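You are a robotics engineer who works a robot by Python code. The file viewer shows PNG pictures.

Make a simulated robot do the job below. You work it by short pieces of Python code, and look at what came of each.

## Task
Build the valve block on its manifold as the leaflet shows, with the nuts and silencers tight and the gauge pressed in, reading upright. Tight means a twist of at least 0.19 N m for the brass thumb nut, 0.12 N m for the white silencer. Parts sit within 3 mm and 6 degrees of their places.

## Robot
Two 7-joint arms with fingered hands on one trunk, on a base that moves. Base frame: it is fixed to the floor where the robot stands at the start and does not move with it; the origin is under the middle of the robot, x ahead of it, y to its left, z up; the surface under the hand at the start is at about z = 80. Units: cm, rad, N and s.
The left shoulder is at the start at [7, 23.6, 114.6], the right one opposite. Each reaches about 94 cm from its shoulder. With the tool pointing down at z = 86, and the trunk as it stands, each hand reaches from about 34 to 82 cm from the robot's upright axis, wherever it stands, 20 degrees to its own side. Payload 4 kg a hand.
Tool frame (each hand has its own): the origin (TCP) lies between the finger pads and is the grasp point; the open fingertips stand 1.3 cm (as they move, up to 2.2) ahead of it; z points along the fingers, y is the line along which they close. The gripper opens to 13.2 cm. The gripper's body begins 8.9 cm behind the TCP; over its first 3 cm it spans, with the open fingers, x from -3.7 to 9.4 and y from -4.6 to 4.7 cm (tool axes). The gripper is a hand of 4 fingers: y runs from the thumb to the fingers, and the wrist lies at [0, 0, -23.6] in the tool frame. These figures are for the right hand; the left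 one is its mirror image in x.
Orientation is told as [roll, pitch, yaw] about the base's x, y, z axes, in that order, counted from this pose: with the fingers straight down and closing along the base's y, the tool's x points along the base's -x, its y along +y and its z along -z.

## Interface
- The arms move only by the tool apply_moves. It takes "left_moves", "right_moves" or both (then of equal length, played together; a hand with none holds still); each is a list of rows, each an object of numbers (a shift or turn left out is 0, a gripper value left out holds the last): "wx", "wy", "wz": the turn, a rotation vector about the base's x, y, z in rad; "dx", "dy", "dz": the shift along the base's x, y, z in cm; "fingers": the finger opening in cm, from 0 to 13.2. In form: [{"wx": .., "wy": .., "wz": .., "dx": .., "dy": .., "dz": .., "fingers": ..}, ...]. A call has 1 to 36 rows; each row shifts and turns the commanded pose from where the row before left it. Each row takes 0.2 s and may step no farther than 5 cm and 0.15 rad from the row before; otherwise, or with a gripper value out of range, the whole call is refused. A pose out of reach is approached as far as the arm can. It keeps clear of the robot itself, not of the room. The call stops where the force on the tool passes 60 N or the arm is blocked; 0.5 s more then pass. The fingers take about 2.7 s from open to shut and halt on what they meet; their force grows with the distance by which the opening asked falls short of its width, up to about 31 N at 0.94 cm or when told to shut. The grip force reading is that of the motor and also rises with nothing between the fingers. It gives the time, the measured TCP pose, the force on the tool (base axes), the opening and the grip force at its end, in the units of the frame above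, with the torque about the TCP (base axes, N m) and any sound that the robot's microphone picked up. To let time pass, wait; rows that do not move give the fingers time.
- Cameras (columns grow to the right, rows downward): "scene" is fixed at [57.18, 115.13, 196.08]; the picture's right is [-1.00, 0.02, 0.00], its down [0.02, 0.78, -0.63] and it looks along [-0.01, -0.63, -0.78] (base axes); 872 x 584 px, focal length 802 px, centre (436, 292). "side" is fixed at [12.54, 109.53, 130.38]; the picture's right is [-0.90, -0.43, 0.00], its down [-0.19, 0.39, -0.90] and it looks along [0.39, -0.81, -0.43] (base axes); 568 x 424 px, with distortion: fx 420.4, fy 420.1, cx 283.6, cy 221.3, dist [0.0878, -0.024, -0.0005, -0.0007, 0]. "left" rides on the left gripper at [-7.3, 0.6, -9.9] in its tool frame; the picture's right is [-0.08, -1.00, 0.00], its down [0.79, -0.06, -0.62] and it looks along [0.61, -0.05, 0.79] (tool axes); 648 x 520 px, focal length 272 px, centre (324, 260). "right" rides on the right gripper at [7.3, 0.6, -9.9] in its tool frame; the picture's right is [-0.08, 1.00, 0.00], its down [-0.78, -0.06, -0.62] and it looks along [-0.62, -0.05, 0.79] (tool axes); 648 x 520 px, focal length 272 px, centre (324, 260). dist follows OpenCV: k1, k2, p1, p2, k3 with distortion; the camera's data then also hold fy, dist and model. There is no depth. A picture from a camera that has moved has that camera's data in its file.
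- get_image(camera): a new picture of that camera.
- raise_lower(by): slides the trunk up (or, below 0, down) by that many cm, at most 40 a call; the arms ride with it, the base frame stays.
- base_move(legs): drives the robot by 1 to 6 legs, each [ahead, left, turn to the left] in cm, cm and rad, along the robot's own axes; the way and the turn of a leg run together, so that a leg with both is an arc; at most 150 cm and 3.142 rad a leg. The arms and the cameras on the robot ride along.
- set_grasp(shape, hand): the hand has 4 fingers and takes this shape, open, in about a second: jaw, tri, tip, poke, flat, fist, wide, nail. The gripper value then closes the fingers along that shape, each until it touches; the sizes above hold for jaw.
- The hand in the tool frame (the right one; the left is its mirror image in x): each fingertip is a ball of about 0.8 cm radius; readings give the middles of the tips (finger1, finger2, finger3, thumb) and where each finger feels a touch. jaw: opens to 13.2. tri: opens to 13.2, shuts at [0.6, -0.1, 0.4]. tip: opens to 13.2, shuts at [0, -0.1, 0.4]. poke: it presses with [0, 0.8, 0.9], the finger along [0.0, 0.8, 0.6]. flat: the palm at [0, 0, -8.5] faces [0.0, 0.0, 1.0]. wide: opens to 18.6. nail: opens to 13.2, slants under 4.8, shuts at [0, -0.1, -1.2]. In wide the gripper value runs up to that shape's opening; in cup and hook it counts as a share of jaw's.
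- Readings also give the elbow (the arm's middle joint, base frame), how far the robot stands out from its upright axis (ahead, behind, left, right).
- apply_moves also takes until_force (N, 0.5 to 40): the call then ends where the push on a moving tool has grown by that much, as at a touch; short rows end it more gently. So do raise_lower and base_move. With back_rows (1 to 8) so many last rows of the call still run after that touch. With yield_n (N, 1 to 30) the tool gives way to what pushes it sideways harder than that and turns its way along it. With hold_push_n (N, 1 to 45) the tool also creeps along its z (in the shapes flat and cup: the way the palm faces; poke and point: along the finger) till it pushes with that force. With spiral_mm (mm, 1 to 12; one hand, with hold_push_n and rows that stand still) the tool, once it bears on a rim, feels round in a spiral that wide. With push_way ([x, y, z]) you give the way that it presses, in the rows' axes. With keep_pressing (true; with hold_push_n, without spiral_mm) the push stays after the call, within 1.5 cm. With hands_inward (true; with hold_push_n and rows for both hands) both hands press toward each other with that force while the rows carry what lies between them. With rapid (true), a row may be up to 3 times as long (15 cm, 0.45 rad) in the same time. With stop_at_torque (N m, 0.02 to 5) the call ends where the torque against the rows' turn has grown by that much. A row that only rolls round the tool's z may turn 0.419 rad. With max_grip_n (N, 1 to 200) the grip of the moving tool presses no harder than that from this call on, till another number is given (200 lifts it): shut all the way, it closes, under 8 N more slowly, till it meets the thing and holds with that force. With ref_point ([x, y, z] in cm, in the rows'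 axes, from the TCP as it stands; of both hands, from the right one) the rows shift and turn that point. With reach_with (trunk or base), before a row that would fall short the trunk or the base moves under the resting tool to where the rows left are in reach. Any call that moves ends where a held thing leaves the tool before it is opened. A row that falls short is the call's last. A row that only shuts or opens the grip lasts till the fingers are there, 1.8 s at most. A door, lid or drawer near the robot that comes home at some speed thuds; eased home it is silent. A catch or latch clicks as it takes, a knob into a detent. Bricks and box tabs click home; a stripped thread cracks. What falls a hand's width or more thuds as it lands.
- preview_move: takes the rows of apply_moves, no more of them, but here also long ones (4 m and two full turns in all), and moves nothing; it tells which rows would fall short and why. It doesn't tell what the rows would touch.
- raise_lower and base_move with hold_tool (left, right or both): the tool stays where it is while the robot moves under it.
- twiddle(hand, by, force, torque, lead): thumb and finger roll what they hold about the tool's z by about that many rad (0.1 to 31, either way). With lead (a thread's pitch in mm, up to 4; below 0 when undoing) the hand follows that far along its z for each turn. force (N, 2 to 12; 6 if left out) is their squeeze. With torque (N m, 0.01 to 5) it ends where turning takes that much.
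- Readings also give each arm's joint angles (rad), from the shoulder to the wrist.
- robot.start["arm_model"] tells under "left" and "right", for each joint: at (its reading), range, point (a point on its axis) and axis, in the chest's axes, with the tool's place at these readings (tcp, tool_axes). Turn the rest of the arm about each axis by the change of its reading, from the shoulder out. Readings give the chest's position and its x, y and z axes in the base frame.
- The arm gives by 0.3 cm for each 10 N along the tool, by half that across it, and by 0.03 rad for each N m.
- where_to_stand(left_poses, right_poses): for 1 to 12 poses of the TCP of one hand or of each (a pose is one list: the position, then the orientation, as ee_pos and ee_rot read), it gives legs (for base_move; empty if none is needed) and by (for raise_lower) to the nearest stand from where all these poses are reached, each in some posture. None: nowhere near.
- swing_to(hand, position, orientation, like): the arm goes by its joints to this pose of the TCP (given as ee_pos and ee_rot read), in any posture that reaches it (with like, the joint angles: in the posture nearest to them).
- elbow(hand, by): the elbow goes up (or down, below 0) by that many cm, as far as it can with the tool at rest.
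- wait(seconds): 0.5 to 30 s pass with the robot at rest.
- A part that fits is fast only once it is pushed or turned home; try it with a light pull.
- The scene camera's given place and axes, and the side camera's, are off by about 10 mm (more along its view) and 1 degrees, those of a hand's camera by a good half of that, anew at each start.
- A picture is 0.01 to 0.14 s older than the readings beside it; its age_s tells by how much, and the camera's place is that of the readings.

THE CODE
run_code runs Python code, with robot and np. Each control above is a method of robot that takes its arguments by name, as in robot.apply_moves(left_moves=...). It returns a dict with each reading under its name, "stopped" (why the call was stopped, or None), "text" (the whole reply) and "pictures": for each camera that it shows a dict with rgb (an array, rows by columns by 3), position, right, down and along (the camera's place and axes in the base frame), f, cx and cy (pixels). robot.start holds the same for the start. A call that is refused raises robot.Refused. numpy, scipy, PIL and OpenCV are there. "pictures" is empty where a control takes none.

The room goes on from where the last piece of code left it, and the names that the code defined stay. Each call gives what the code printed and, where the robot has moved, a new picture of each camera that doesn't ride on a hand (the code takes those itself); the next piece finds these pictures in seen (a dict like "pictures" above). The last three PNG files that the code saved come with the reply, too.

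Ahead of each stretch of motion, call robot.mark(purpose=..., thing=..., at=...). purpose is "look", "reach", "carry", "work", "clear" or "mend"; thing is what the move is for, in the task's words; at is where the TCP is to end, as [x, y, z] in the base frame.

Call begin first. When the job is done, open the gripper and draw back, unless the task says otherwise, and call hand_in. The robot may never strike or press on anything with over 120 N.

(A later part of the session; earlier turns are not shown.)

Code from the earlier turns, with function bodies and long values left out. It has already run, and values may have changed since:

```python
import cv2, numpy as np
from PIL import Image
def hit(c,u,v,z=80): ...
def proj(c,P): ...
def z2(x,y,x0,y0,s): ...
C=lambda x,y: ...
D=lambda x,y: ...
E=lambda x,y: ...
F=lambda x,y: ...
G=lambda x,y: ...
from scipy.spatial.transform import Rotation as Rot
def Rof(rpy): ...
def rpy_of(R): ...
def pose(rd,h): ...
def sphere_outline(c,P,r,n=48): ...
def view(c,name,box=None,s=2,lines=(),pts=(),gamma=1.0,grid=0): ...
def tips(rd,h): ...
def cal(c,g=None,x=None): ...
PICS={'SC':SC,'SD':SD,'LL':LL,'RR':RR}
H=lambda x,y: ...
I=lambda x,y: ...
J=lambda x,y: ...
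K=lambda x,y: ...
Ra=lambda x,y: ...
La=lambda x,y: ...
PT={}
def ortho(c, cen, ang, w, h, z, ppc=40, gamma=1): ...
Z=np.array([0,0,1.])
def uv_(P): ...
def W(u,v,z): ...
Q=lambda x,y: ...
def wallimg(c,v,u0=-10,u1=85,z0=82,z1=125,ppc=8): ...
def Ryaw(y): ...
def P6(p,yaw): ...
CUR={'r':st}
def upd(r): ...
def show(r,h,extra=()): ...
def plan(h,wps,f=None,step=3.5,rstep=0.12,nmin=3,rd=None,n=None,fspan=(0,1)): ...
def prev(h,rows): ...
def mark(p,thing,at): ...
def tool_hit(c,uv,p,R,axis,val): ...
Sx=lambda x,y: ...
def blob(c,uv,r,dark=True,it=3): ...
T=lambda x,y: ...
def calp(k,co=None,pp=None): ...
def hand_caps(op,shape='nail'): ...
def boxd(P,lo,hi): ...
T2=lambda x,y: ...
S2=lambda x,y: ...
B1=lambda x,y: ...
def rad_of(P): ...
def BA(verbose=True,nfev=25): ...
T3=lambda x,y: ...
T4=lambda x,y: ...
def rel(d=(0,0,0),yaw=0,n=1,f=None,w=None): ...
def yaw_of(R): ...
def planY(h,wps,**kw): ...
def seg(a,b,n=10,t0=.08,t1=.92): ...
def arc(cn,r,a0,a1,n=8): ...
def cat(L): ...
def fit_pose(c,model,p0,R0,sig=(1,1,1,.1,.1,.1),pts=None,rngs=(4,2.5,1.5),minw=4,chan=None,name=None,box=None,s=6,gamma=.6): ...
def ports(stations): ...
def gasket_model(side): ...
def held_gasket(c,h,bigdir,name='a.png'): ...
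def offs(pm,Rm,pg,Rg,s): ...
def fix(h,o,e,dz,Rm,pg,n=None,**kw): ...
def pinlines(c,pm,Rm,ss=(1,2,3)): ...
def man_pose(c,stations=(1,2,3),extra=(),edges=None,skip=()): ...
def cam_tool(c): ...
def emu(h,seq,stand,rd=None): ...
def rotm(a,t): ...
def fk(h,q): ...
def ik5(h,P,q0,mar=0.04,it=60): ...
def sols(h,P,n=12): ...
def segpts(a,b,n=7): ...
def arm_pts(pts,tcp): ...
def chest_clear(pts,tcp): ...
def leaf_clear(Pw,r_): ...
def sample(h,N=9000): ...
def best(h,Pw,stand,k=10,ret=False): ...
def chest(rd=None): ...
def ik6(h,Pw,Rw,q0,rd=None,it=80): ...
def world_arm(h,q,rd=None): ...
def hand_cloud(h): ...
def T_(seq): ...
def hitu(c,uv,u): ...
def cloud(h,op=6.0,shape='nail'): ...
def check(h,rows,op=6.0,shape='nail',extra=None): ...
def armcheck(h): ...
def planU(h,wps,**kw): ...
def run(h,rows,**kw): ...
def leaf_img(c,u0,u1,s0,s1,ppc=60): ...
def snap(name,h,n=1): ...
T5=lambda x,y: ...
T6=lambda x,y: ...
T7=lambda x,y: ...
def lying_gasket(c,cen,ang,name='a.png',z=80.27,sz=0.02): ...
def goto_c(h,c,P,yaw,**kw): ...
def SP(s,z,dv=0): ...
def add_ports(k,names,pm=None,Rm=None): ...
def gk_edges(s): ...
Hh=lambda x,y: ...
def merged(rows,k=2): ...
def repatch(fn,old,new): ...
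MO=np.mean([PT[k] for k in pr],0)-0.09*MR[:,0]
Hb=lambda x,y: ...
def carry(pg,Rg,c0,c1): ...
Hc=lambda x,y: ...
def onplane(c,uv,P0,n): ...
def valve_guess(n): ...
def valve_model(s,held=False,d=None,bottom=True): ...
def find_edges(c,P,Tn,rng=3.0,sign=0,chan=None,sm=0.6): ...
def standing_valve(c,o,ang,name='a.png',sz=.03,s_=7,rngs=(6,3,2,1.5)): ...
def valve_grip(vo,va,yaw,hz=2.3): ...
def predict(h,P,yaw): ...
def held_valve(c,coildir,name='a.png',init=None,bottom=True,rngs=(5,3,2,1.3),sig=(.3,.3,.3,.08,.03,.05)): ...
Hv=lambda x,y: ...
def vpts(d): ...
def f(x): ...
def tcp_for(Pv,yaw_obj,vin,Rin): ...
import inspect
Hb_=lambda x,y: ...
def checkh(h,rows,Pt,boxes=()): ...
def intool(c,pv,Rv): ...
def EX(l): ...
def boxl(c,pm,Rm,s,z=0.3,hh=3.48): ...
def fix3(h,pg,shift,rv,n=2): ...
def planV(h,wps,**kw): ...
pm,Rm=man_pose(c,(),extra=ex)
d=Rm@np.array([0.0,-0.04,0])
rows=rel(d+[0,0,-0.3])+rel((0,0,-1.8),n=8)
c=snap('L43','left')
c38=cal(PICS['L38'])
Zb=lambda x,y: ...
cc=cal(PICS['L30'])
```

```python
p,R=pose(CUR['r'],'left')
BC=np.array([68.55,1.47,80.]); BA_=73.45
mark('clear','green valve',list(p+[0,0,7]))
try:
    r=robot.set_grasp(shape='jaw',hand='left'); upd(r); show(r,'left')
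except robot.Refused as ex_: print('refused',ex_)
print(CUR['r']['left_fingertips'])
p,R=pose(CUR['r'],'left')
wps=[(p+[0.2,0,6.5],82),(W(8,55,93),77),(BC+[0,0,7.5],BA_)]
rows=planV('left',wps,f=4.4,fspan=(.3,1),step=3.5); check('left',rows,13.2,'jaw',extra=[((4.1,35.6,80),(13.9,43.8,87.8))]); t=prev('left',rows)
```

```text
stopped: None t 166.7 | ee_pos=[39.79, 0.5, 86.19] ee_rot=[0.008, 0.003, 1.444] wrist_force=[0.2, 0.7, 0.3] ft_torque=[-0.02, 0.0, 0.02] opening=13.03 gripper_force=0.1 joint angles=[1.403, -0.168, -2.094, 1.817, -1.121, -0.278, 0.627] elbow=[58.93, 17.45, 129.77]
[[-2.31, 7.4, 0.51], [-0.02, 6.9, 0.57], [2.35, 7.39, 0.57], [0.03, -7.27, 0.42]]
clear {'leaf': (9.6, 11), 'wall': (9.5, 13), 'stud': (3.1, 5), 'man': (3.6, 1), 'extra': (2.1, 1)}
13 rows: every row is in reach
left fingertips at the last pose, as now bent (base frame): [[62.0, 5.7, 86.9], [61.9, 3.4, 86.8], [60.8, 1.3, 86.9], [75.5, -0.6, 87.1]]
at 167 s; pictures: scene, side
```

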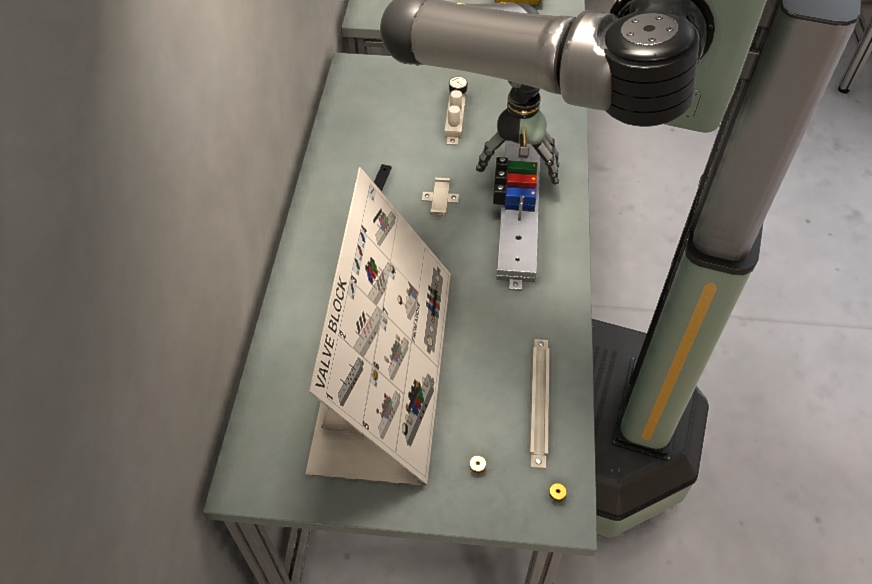

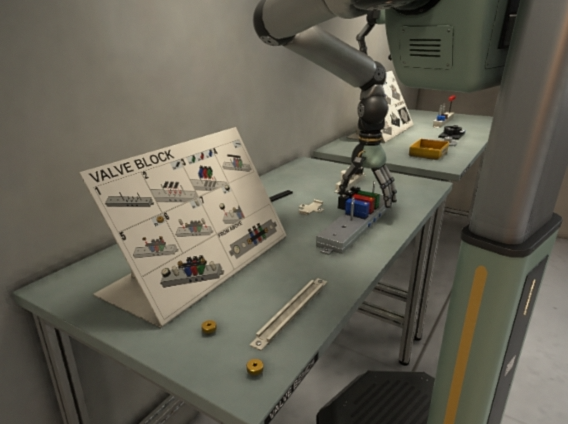

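```python
cA=snap('L44','left')
mark('reach','bar',list(BC+[0,0,1.3]))
r=run('left',rows)
c=snap('L45','left'); print(CUR['r']['left_fingertips'])
view(c,'a.png',s=2,gamma=.7,pts=[proj(c,BC+[0,0,.6])])
view(cA,'b.png',(150,0,520,345),3,gamma=.7)
```

```text
stopped: None t 169.8 | ee_pos=[68.37, 1.69, 87.4] ee_rot=[-0.002, -0.005, 1.289] wrist_force=[-0.8, 0.2, 0.0] ft_torque=[-0.02, 0.03, -0.01] opening=4.5 gripper_force=0.0 joint angles=[1.543, 0.089, -2.168, 1.316, -0.983, 0.108, -0.225] elbow=[63.79, 25.33, 133.97]
  > left joints allow a turn about the tool's z of: [2.967, -3.491]
[[-2.34, 2.88, 0.42], [-0.01, 2.91, 0.5], [2.31, 2.87, 0.49], [-0.03, -3.39, 0.39]]
at 170 s; pictures: scene, side, a.png, b.png
```

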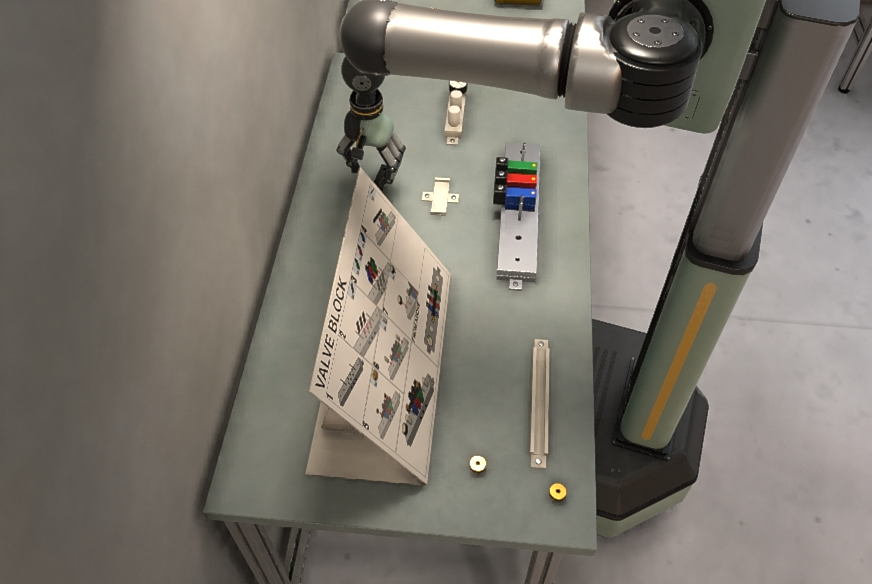

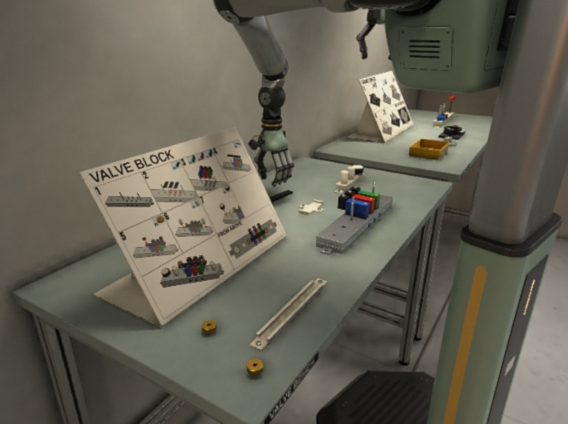

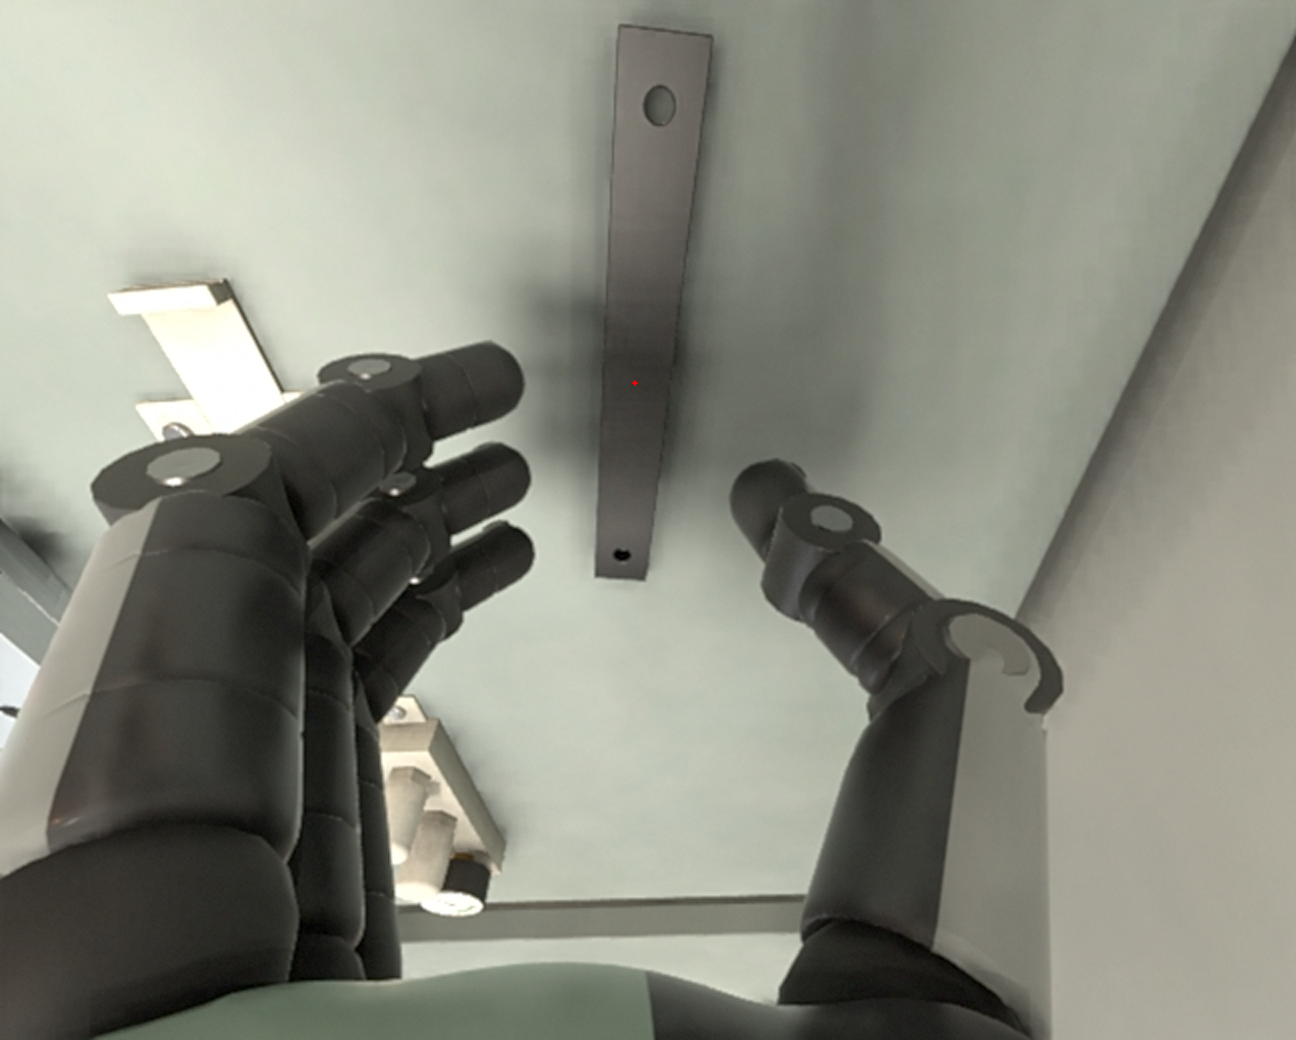

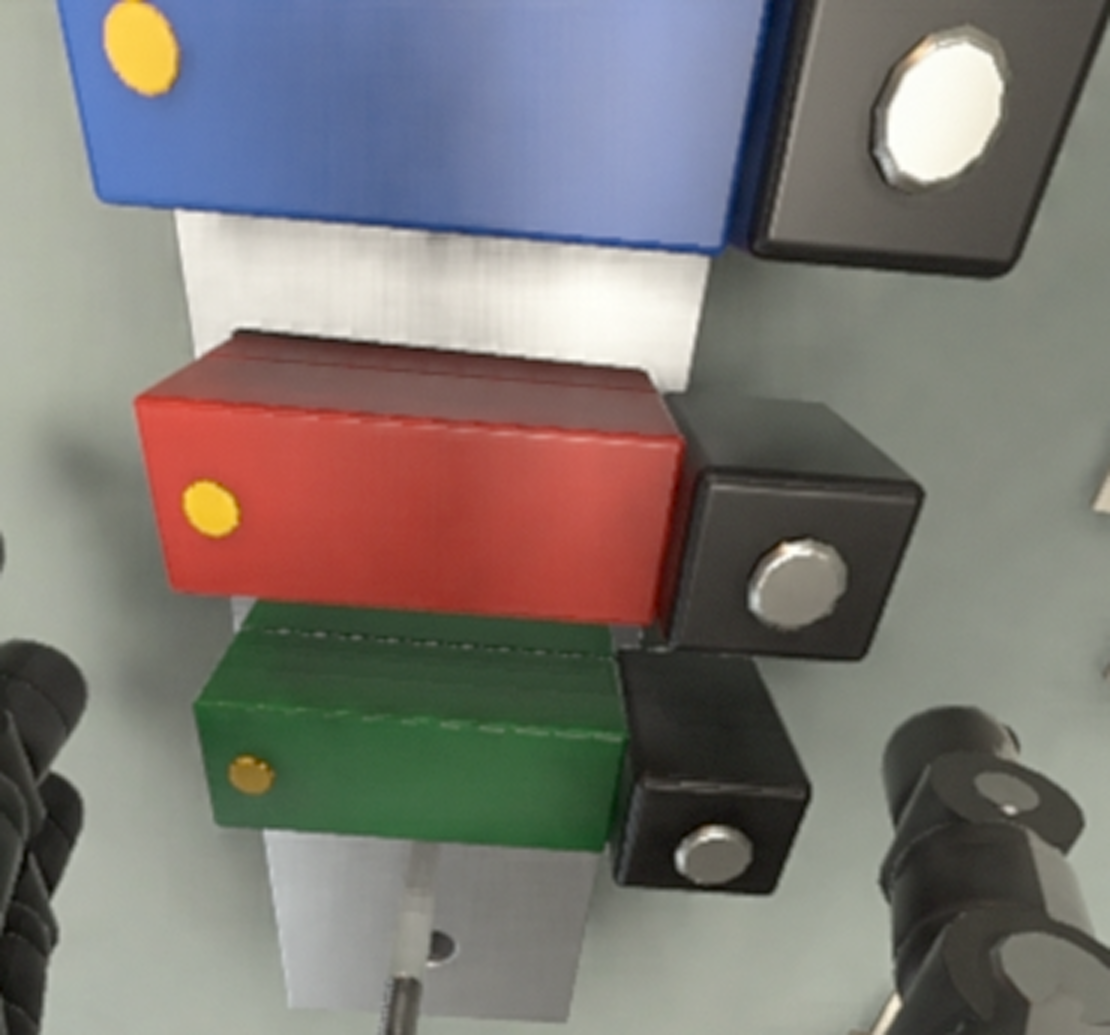

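```python
H2=lambda x,y:z2(x,y,0,0,2)
cs=[hit(c,*H2(*q),80.6) for q in ((618,25),(713,36),(646,580),(595,577))]; hs=[hit(c,*H2(*q),80.6) for q in((659,105),(621.5,554.5))]
print(cs,hs,np.linalg.norm(cs[0]-cs[1]),np.linalg.norm(cs[2]-cs[3]),np.linalg.norm(cs[0]-cs[3]),np.linalg.norm(hs[0]-hs[1]))
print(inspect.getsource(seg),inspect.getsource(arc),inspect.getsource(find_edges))
BD=dict(L=8.6,W=1.1,h=7.19,r=.4)
def bar_model(held=False,d=None):
    d=d or BD; L_,W_=d['L'],d['W']
    M=[seg((-L_,-W_,0),(-L_,W_,0),6,.15,.85),arc((-d['h'],0,0),d['r'],0,360,10),arc((d['h'],0,0),d['r'],0,360,14)]
    for s in(-1,1):
        M+=[seg((-L_,s*W_,0),(L_,s*W_,0),24)] if not held else [seg((-L_,s*W_,0),(-5.5,s*W_,0),8),seg((3.6,s*W_,0),(7.6,s*W_,0),8)]
    if not held: M.append(seg((L_,-W_,0),(L_,W_,0),6,.15,.85))
    return cat(M)
pb=(hs[0]+hs[1])/2; Rb=Rot.from_rotvec([0,0,np.radians(BA_)]).as_matrix()
pb,Rb,rms=fit_pose(c,bar_model(),pb,Rb,sig=(.5,.5,.2,.004,.004,.03),rngs=(3,2,1.3),name='a.png',box=(250,0,410,310),s=4.5)
p,R=pose(c['rd'],'left'); print(pb,np.degrees(Rot.from_matrix(Rb).as_rotvec()),rms,R.T@(pb-p))
```

```text
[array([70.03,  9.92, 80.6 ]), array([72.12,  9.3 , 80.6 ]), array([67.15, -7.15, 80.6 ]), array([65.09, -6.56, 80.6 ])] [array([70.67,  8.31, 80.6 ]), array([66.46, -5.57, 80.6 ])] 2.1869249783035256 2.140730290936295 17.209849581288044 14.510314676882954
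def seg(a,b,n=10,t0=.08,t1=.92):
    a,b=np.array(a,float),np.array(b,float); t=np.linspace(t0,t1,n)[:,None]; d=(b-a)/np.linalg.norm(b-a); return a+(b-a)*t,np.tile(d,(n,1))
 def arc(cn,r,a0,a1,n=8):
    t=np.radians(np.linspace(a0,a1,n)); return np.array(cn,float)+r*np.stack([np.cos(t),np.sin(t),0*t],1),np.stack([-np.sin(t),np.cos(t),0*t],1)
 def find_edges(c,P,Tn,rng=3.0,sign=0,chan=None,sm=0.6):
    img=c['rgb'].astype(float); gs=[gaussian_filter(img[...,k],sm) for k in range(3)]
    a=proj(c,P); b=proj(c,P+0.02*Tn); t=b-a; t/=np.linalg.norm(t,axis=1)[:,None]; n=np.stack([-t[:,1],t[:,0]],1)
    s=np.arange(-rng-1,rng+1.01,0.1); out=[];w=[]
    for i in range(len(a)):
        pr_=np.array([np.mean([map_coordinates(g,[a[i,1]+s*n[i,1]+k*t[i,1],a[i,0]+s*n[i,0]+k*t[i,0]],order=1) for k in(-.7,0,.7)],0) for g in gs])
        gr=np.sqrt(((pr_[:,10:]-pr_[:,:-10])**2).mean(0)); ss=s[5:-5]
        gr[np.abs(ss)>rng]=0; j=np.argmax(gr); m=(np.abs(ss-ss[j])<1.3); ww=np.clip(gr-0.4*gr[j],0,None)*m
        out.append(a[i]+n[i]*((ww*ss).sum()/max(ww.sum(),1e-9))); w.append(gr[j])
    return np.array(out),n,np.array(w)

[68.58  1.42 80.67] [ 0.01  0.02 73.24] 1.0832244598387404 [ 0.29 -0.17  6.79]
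at 170 s; pictures: a.png
```

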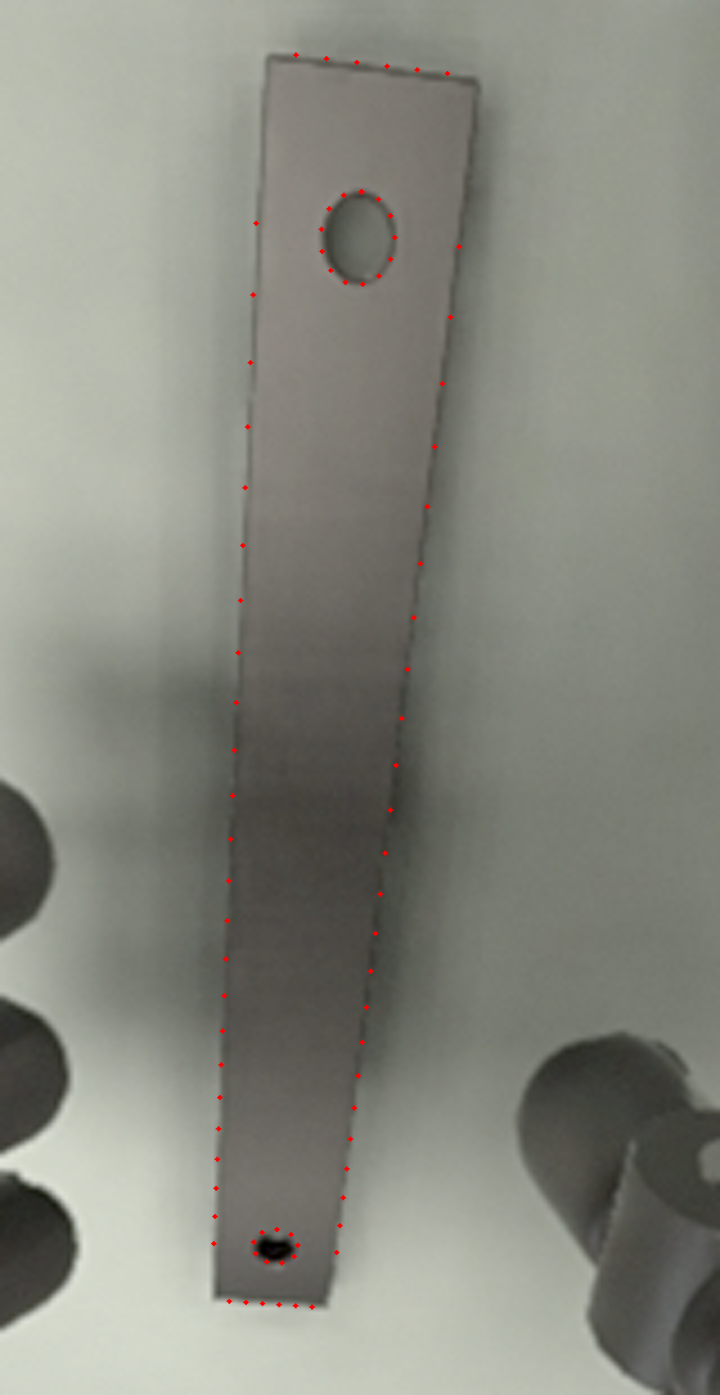

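```python
ya=73.3; tg=np.array([pb[0],pb[1],82.1])+0.15*Ryaw(ya)[:,1]
p1,_=pose(c['rd'],'left'); p2,_=pose(CUR['r'],'left'); pp=(2*p1+p2)/3
rows=plan('left',[(p2+tg-pp,Ryaw(ya))],f=3.8,step=2.2)
r=run('left',rows)
r=run('left',rel((0,0,-1.2),n=5),until_force=2.5)
c=snap('L46','left'); print(CUR['r']['left_fingertips'])
pb,Rb,rms=fit_pose(c,bar_model(True),pb,Rb,sig=(.5,.5,.2,.004,.004,.03),rngs=(5,3,2,1.3),name='a.png',box=(200,0,460,400),s=3.5)
p,R=pose(c['rd'],'left'); print(pb,np.degrees(Rot.from_matrix(Rb).as_rotvec()),rms,R.T@(pb-p))
```

```text
stopped: None t 171.2 | ee_pos=[68.47, 1.27, 81.97] ee_rot=[-0.004, 0.0, 1.281] wrist_force=[0.5, 0.0, -0.6] ft_torque=[-0.02, 0.02, -0.01] opening=3.86 gripper_force=0.0 joint angles=[1.415, 0.028, -2.218, 1.145, -0.908, 0.101, -0.297] elbow=[62.1, 23.78, 130.44]
  > left joints allow a turn about the tool's z of: [2.967, -5.76]
stopped: stopped in row 5 (left hand): the force on the tool changed by as much as was asked; the commanded pose now lies on the row's line, as far along as the tool got t 172.6 | ee_pos=[68.55, 1.13, 81.46] ee_rot=[-0.001, 0.003, 1.278] wrist_force=[0.1, 0.4, -0.2] ft_torque=[0.01, 0.01, 0.02] opening=3.89 gripper_force=0.0 joint angles=[1.403, 0.019, -2.222, 1.122, -0.902, 0.105, -0.305] elbow=[61.84, 23.6, 129.92]
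  > left_touch: [-, -, [2.17, 2.73, 1.44], -]
  > left joints allow a turn about the tool's z of: [2.967, -5.76]
  > stopped in row 5 (left hand): the force on the tool changed by as much as was asked; the commanded pose now lies on the row's line, as far along as the tool got
[[-2.33, 2.72, 0.47], [0.02, 2.72, 0.48], [2.35, 2.66, 0.47], [-0.08, -2.76, 0.3]]
[68.54  1.31 80.71] [-0.09  0.24 73.2 ] 1.2315810329214871 [-0.17  0.05  0.86]
at 173 s; pictures: scene, side, a.png
```

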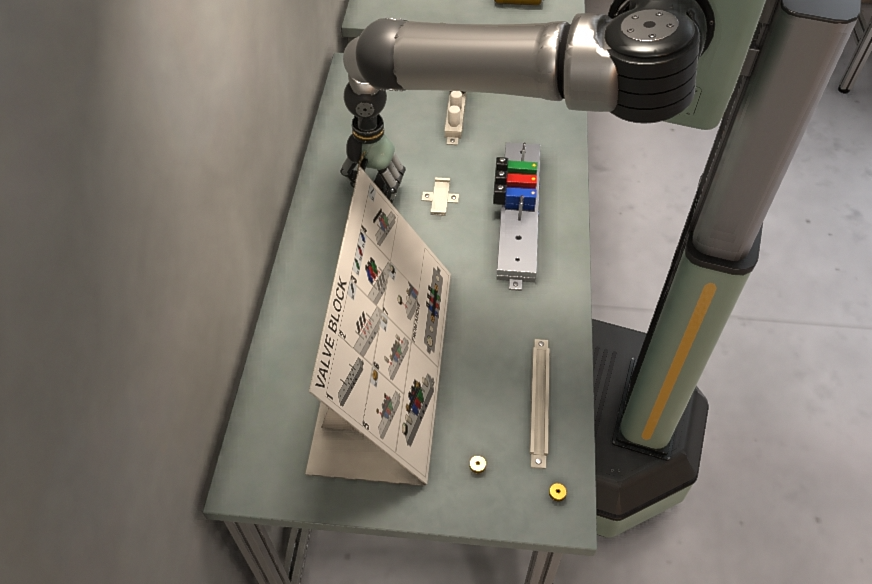

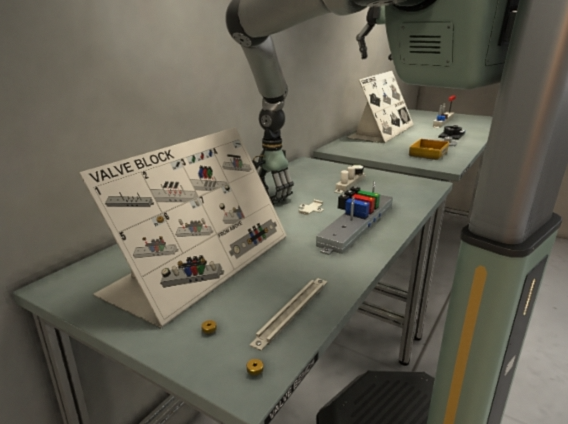

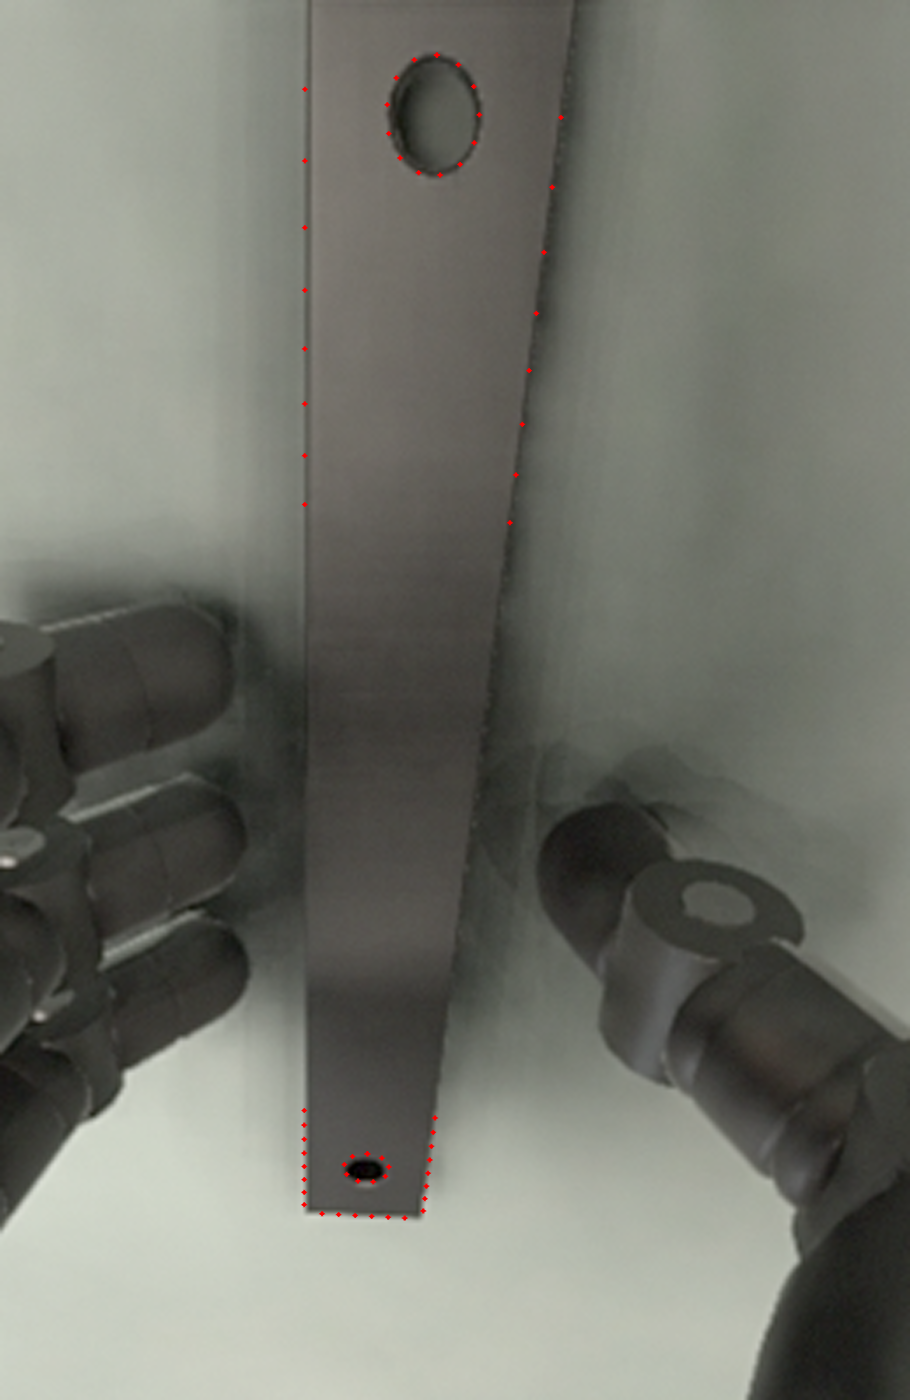

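```python
eb=Rb[:,0].copy(); eb[2]=0
rows=rel((0,0,-0.05),w=np.radians(1.5)*eb,f=0.8)+rel(n=4)
r=run('left',rows,max_grip_n=12,hold_push_n=4); print(r['left_fingertips'])
c=snap('L47','left')
pb,Rb,rms=fit_pose(c,bar_model(True),pb,Rb,sig=(.5,.5,.2,.004,.004,.03),rngs=(5,3,2,1.3),name='a.png',box=(200,0,460,400),s=3.5)
p,R=pose(c['rd'],'left'); print(pb,np.degrees(Rot.from_matrix(Rb).as_rotvec()),rms,R.T@(pb-p))
```

```text
stopped: None t 174.1 | ee_pos=[68.66, 1.15, 81.43] ee_rot=[0.018, 0.008, 1.279] wrist_force=[0.2, -0.6, 4.4] ft_torque=[-0.02, -0.05, -0.01] opening=2.03 gripper_force=9.2 joint angles=[1.398, 0.016, -2.222, 1.094, -0.906, 0.141, -0.325] elbow=[61.97, 23.3, 129.69]
  > left_touch: [[-2.31, 1.09, 0.65], [-0.06, 1.03, 0.62], [2.37, 0.97, 0.76], [-0.06, -1.25, 0.6]]
  > left joints allow a turn about the tool's z of: [2.793, -5.585]
[[-2.31, 1.69, 0.4], [-0.03, 1.73, 0.45], [2.34, 1.63, 0.43], [-0.09, -1.65, 0.32]]
[68.63  1.31 80.56] [-0.13  0.35 73.6 ] 1.02605716700989 [-0.1  -0.04  0.84]
at 174 s; pictures: scene, side, a.png
```

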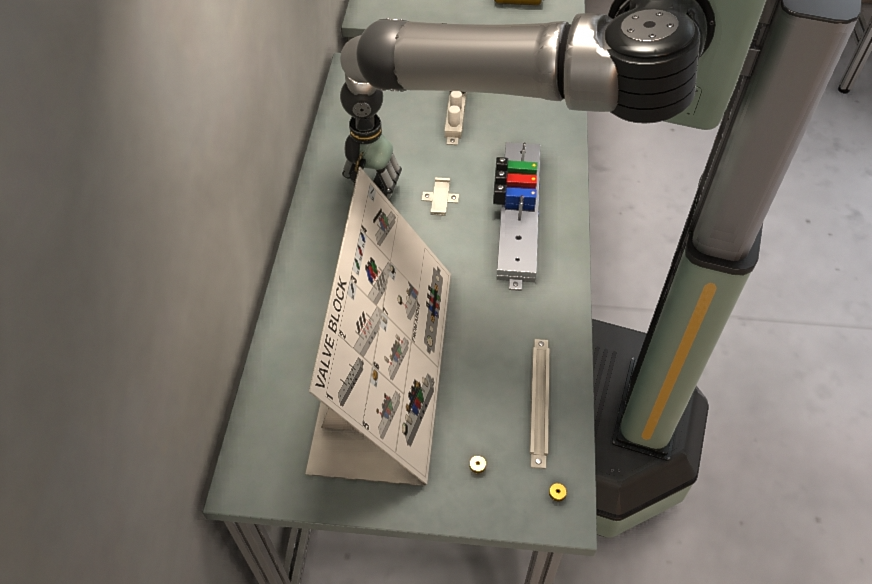

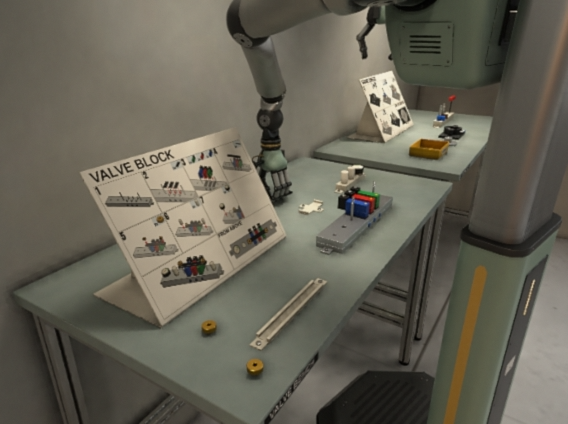

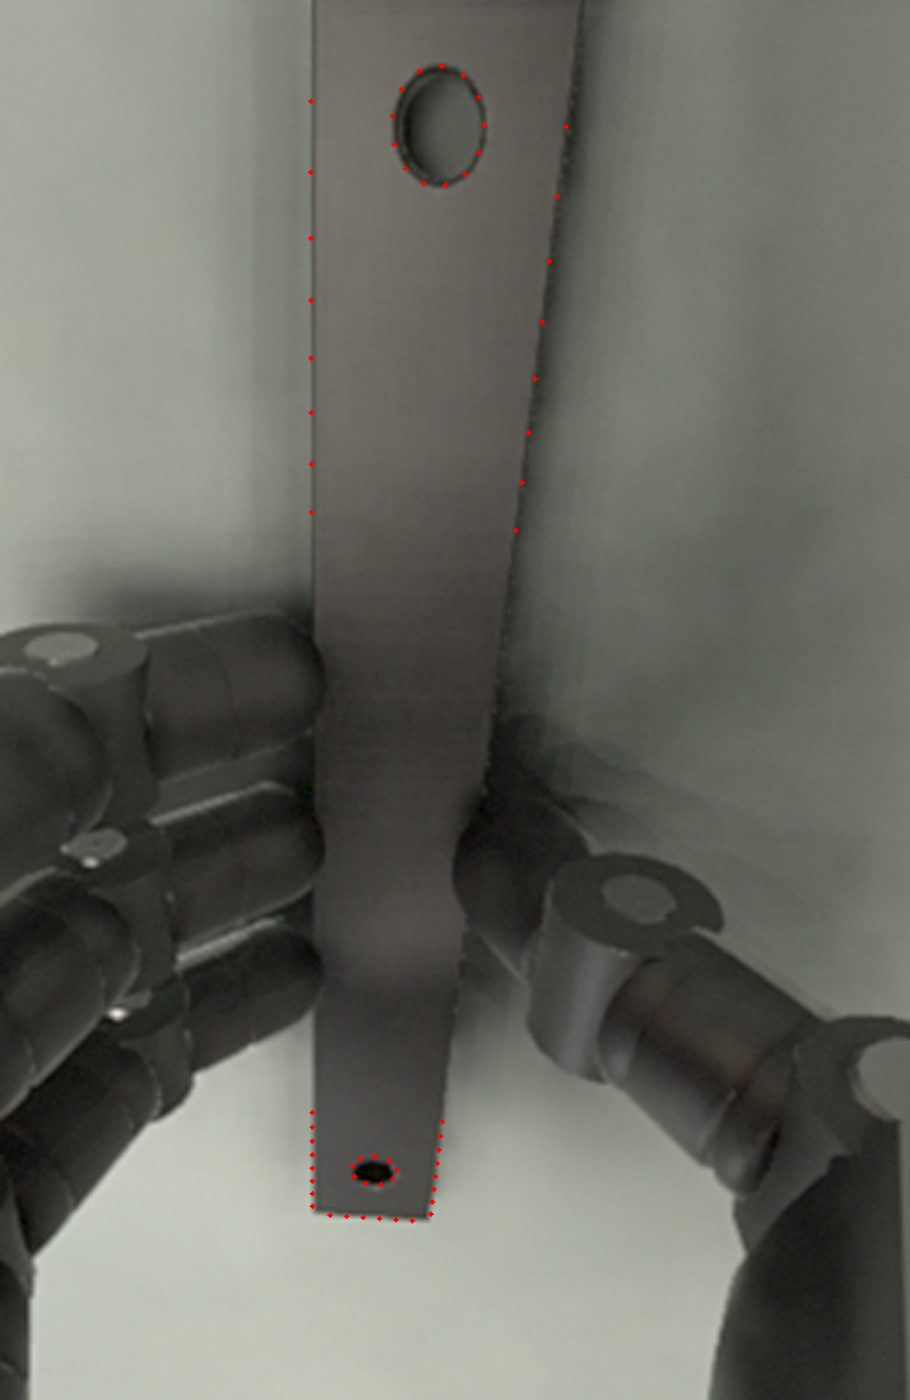

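```python
mark('carry','bar',list(MO+[0,0,5.3]))
r=run('left',rel((0,0,0.6))+rel((0,0,0.9))+rel((0,0,1.2))); print(r['left_fingertips'])
c0=c; c=snap('L48','left'); pb,Rb=carry(pb,Rb,c0,c)
pb,Rb,rms=fit_pose(c,bar_model(True),pb,Rb,sig=(.5,.5,.3,.02,.03,.03),rngs=(5,3,2,1.3),name='a.png',box=(200,0,460,400),s=3.5)
p,R=pose(c['rd'],'left'); print(pb,np.degrees(Rot.from_matrix(Rb).as_euler('xyz')),rms,R.T@(pb-p))
```

```text
stopped: stopped in row 3 (left hand): the held thing left the tool; the commanded pose is now the measured one t 175.3 | ee_pos=[68.55, 1.15, 82.57] ee_rot=[0.021, 0.005, 1.28] wrist_force=[0.0, 0.2, -0.4] ft_torque=[-0.01, 0.01, -0.04] opening=1.15 gripper_force=11.8 joint angles=[1.421, 0.03, -2.204, 1.131, -0.925, 0.136, -0.314] elbow=[62.41, 23.72, 130.66]
  > left joints allow a turn about the tool's z of: [2.967, -5.411]
  > stopped in row 3 (left hand): the held thing left the tool; the commanded pose is now the measured one
[[-2.26, 1.51, 0.54], [0.02, 1.43, 0.53], [2.31, 1.45, 0.49], [-0.01, -1.26, 0.3]]
[68.53  1.27 80.84] [ 0.45  3.9  73.56] 1.4443038247892228 [-0.16 -0.03  1.71]
at 175 s; pictures: scene, side, a.png
```

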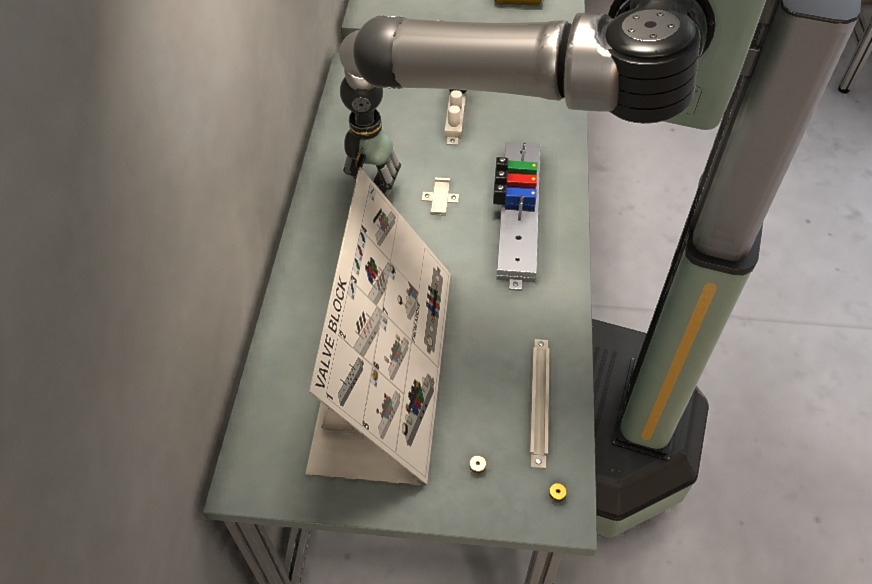

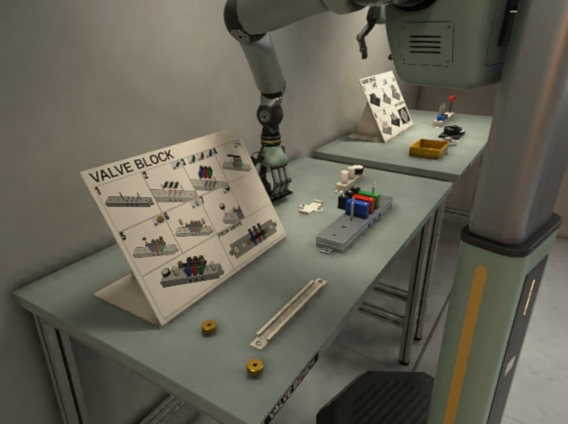

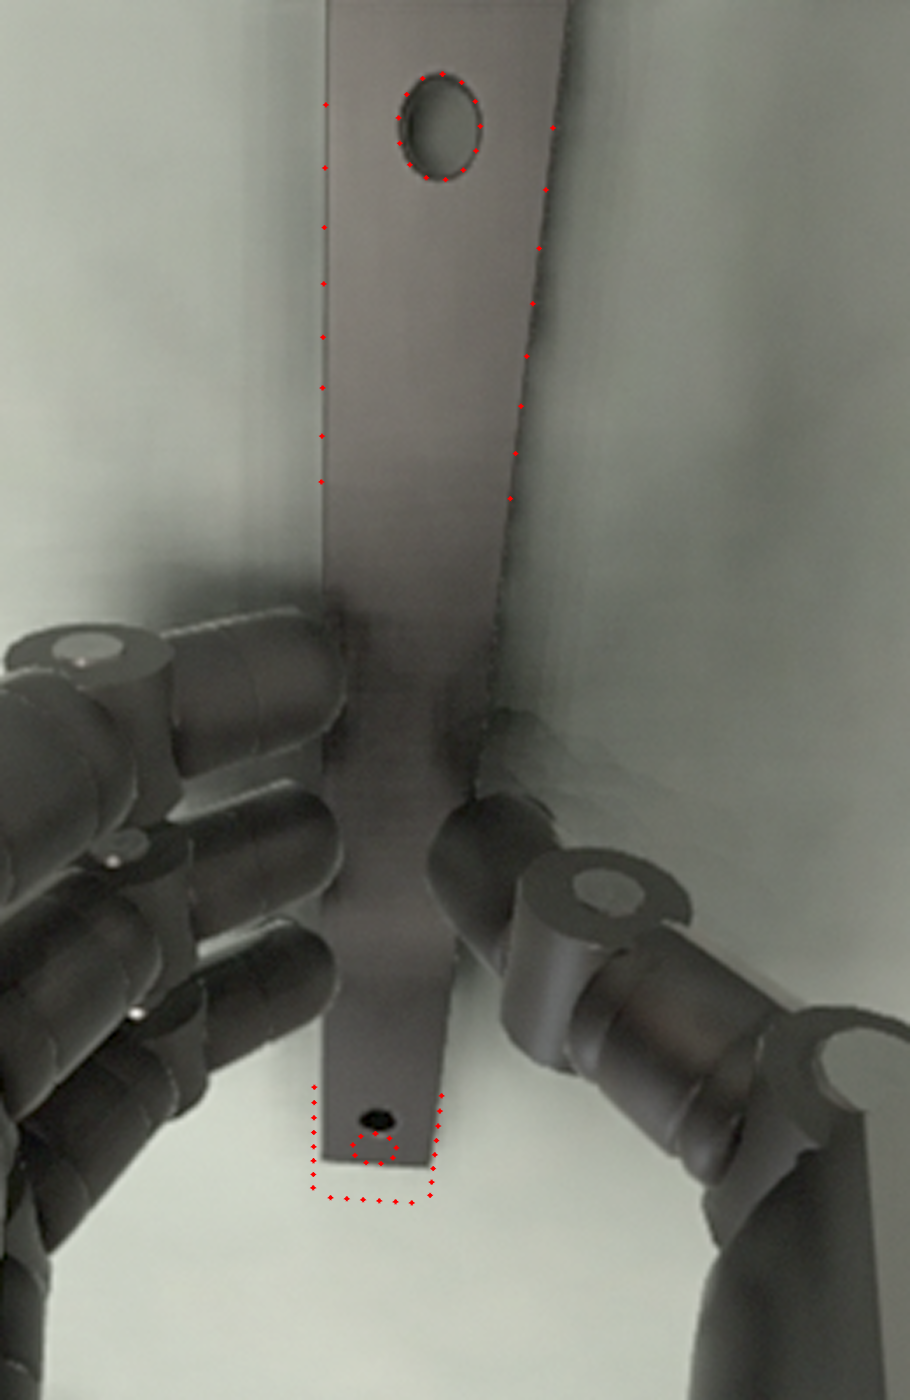

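```python
a=[view(cal(PICS[k]),None,(150,170,500,340),3.5,gamma=.7) for k in ('L4','L7','R1')]
Image.fromarray(np.vstack(a)).save('a.png')
for k in ('L3','L4','L5','L6','L7'): print(k,PICS[k]['rd0']['left_opening'],PICS[k]['rd0']['left_fingertips'],PICS[k]['rd0']['left_gripper_force'])
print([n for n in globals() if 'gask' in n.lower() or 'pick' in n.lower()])
```

```text
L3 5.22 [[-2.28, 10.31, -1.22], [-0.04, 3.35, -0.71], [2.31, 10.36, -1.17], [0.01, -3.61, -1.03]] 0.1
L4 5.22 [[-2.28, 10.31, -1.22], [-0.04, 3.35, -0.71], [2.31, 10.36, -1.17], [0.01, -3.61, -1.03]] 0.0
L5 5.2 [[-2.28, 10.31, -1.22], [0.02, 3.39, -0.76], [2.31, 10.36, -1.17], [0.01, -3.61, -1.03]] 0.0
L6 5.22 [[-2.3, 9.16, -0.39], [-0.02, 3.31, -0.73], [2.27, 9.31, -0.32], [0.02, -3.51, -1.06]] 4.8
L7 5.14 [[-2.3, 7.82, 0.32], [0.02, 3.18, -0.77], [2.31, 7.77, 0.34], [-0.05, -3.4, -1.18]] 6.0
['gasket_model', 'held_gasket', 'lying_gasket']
at 175 s; pictures: a.png
```

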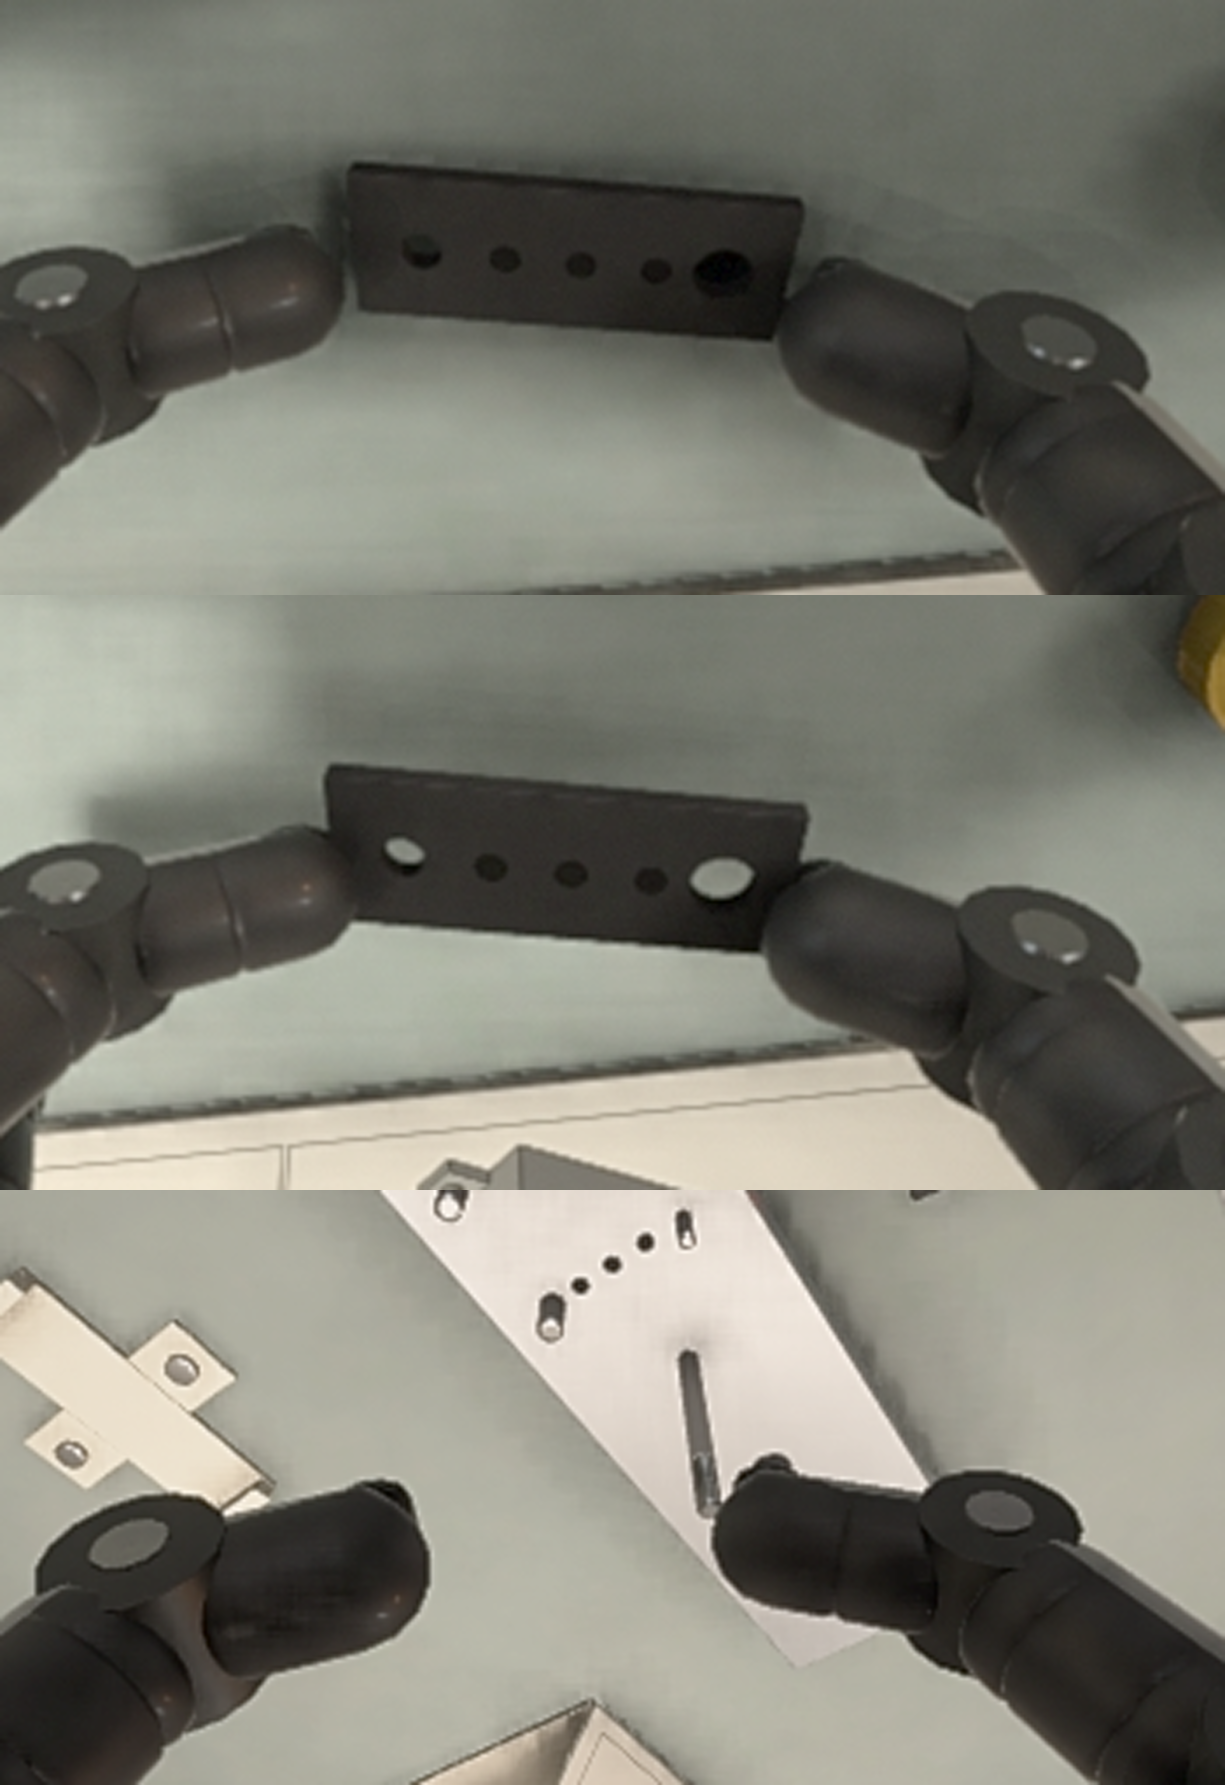

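```python
print(PICS['R1']['rd0']['right_fingertips'])
pb=np.array([68.56,1.3,80.62]); Rb=Rot.from_rotvec([0,0,np.radians(73.5)]).as_matrix()
pb,Rb,rms=fit_pose(c,bar_model(True),pb,Rb,sig=(.5,.5,.2,.004,.004,.03),rngs=(5,3,2,1.3)); print(pb,np.degrees(Rot.from_matrix(Rb).as_euler('xyz')),rms)
mark('mend','bar',[pb[0],pb[1],79.9])
r=robot.set_grasp(shape='nail',hand='left'); upd(r)
ya=73.5; tg=np.array([pb[0],pb[1],81.0])+0.1*Ryaw(ya)[:,1]
p1,_=pose(c['rd'],'left'); p2,_=pose(CUR['r'],'left'); pp=(2*p1+p2)/3
r=run('left',rel(f=3.2))
p2b,_=pose(CUR['r'],'left')
rows=plan('left',[(p2+tg-pp,Ryaw(ya))],step=1.0)
r=run('left',rows); print(r['left_fingertips'])
c=snap('L49','left')
pb,Rb,rms=fit_pose(c,bar_model(True),pb,Rb,sig=(.5,.5,.2,.004,.004,.03),rngs=(5,3,2,1.3),name='a.png',box=(200,0,460,400),s=3.5)
p,R=pose(c['rd'],'left'); print(pb,np.degrees(Rot.from_matrix(Rb).as_euler('xyz')),rms,R.T@(pb-p))
```

```text
[[2.31, 10.33, -1.33], [0.06, 2.47, -1.11], [-2.39, 10.39, -1.27], [-0.01, -2.58, -1.16]]
[68.54  1.24 80.55] [ 0.03  0.26 73.66] 1.0870707208866512
stopped: None t 178.9 | ee_pos=[68.57, 1.27, 82.61] ee_rot=[0.021, 0.005, 1.28] wrist_force=[0.4, 0.1, -0.4] ft_torque=[-0.01, 0.03, -0.01] opening=3.24 gripper_force=0.1 joint angles=[1.421, 0.031, -2.204, 1.133, -0.925, 0.134, -0.314] elbow=[62.18, 23.82, 130.72]
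  > left joints allow a turn about the tool's z of: [2.967, -5.411]
stopped: None t 180.1 | ee_pos=[68.38, 1.4, 81.0] ee_rot=[0.003, 0.007, 1.28] wrist_force=[-0.6, -0.7, 0.6] ft_torque=[0.0, 0.03, -0.03] opening=3.18 gripper_force=0.1 joint angles=[1.391, 0.024, -2.217, 1.115, -0.899, 0.101, -0.318] elbow=[61.98, 23.91, 129.42]
  > left joints allow a turn about the tool's z of: [2.967, -5.76]
[[-2.26, 10.1, -1.11], [0.07, 2.36, -1.12], [2.29, 10.27, -1.15], [0.01, -2.57, -1.22]]
[68.62  1.39 80.57] [ 0.08  0.4  73.68] 1.1547277295296237 [-0.01 -0.16  0.45]
at 180 s; pictures: scene, side, a.png
```

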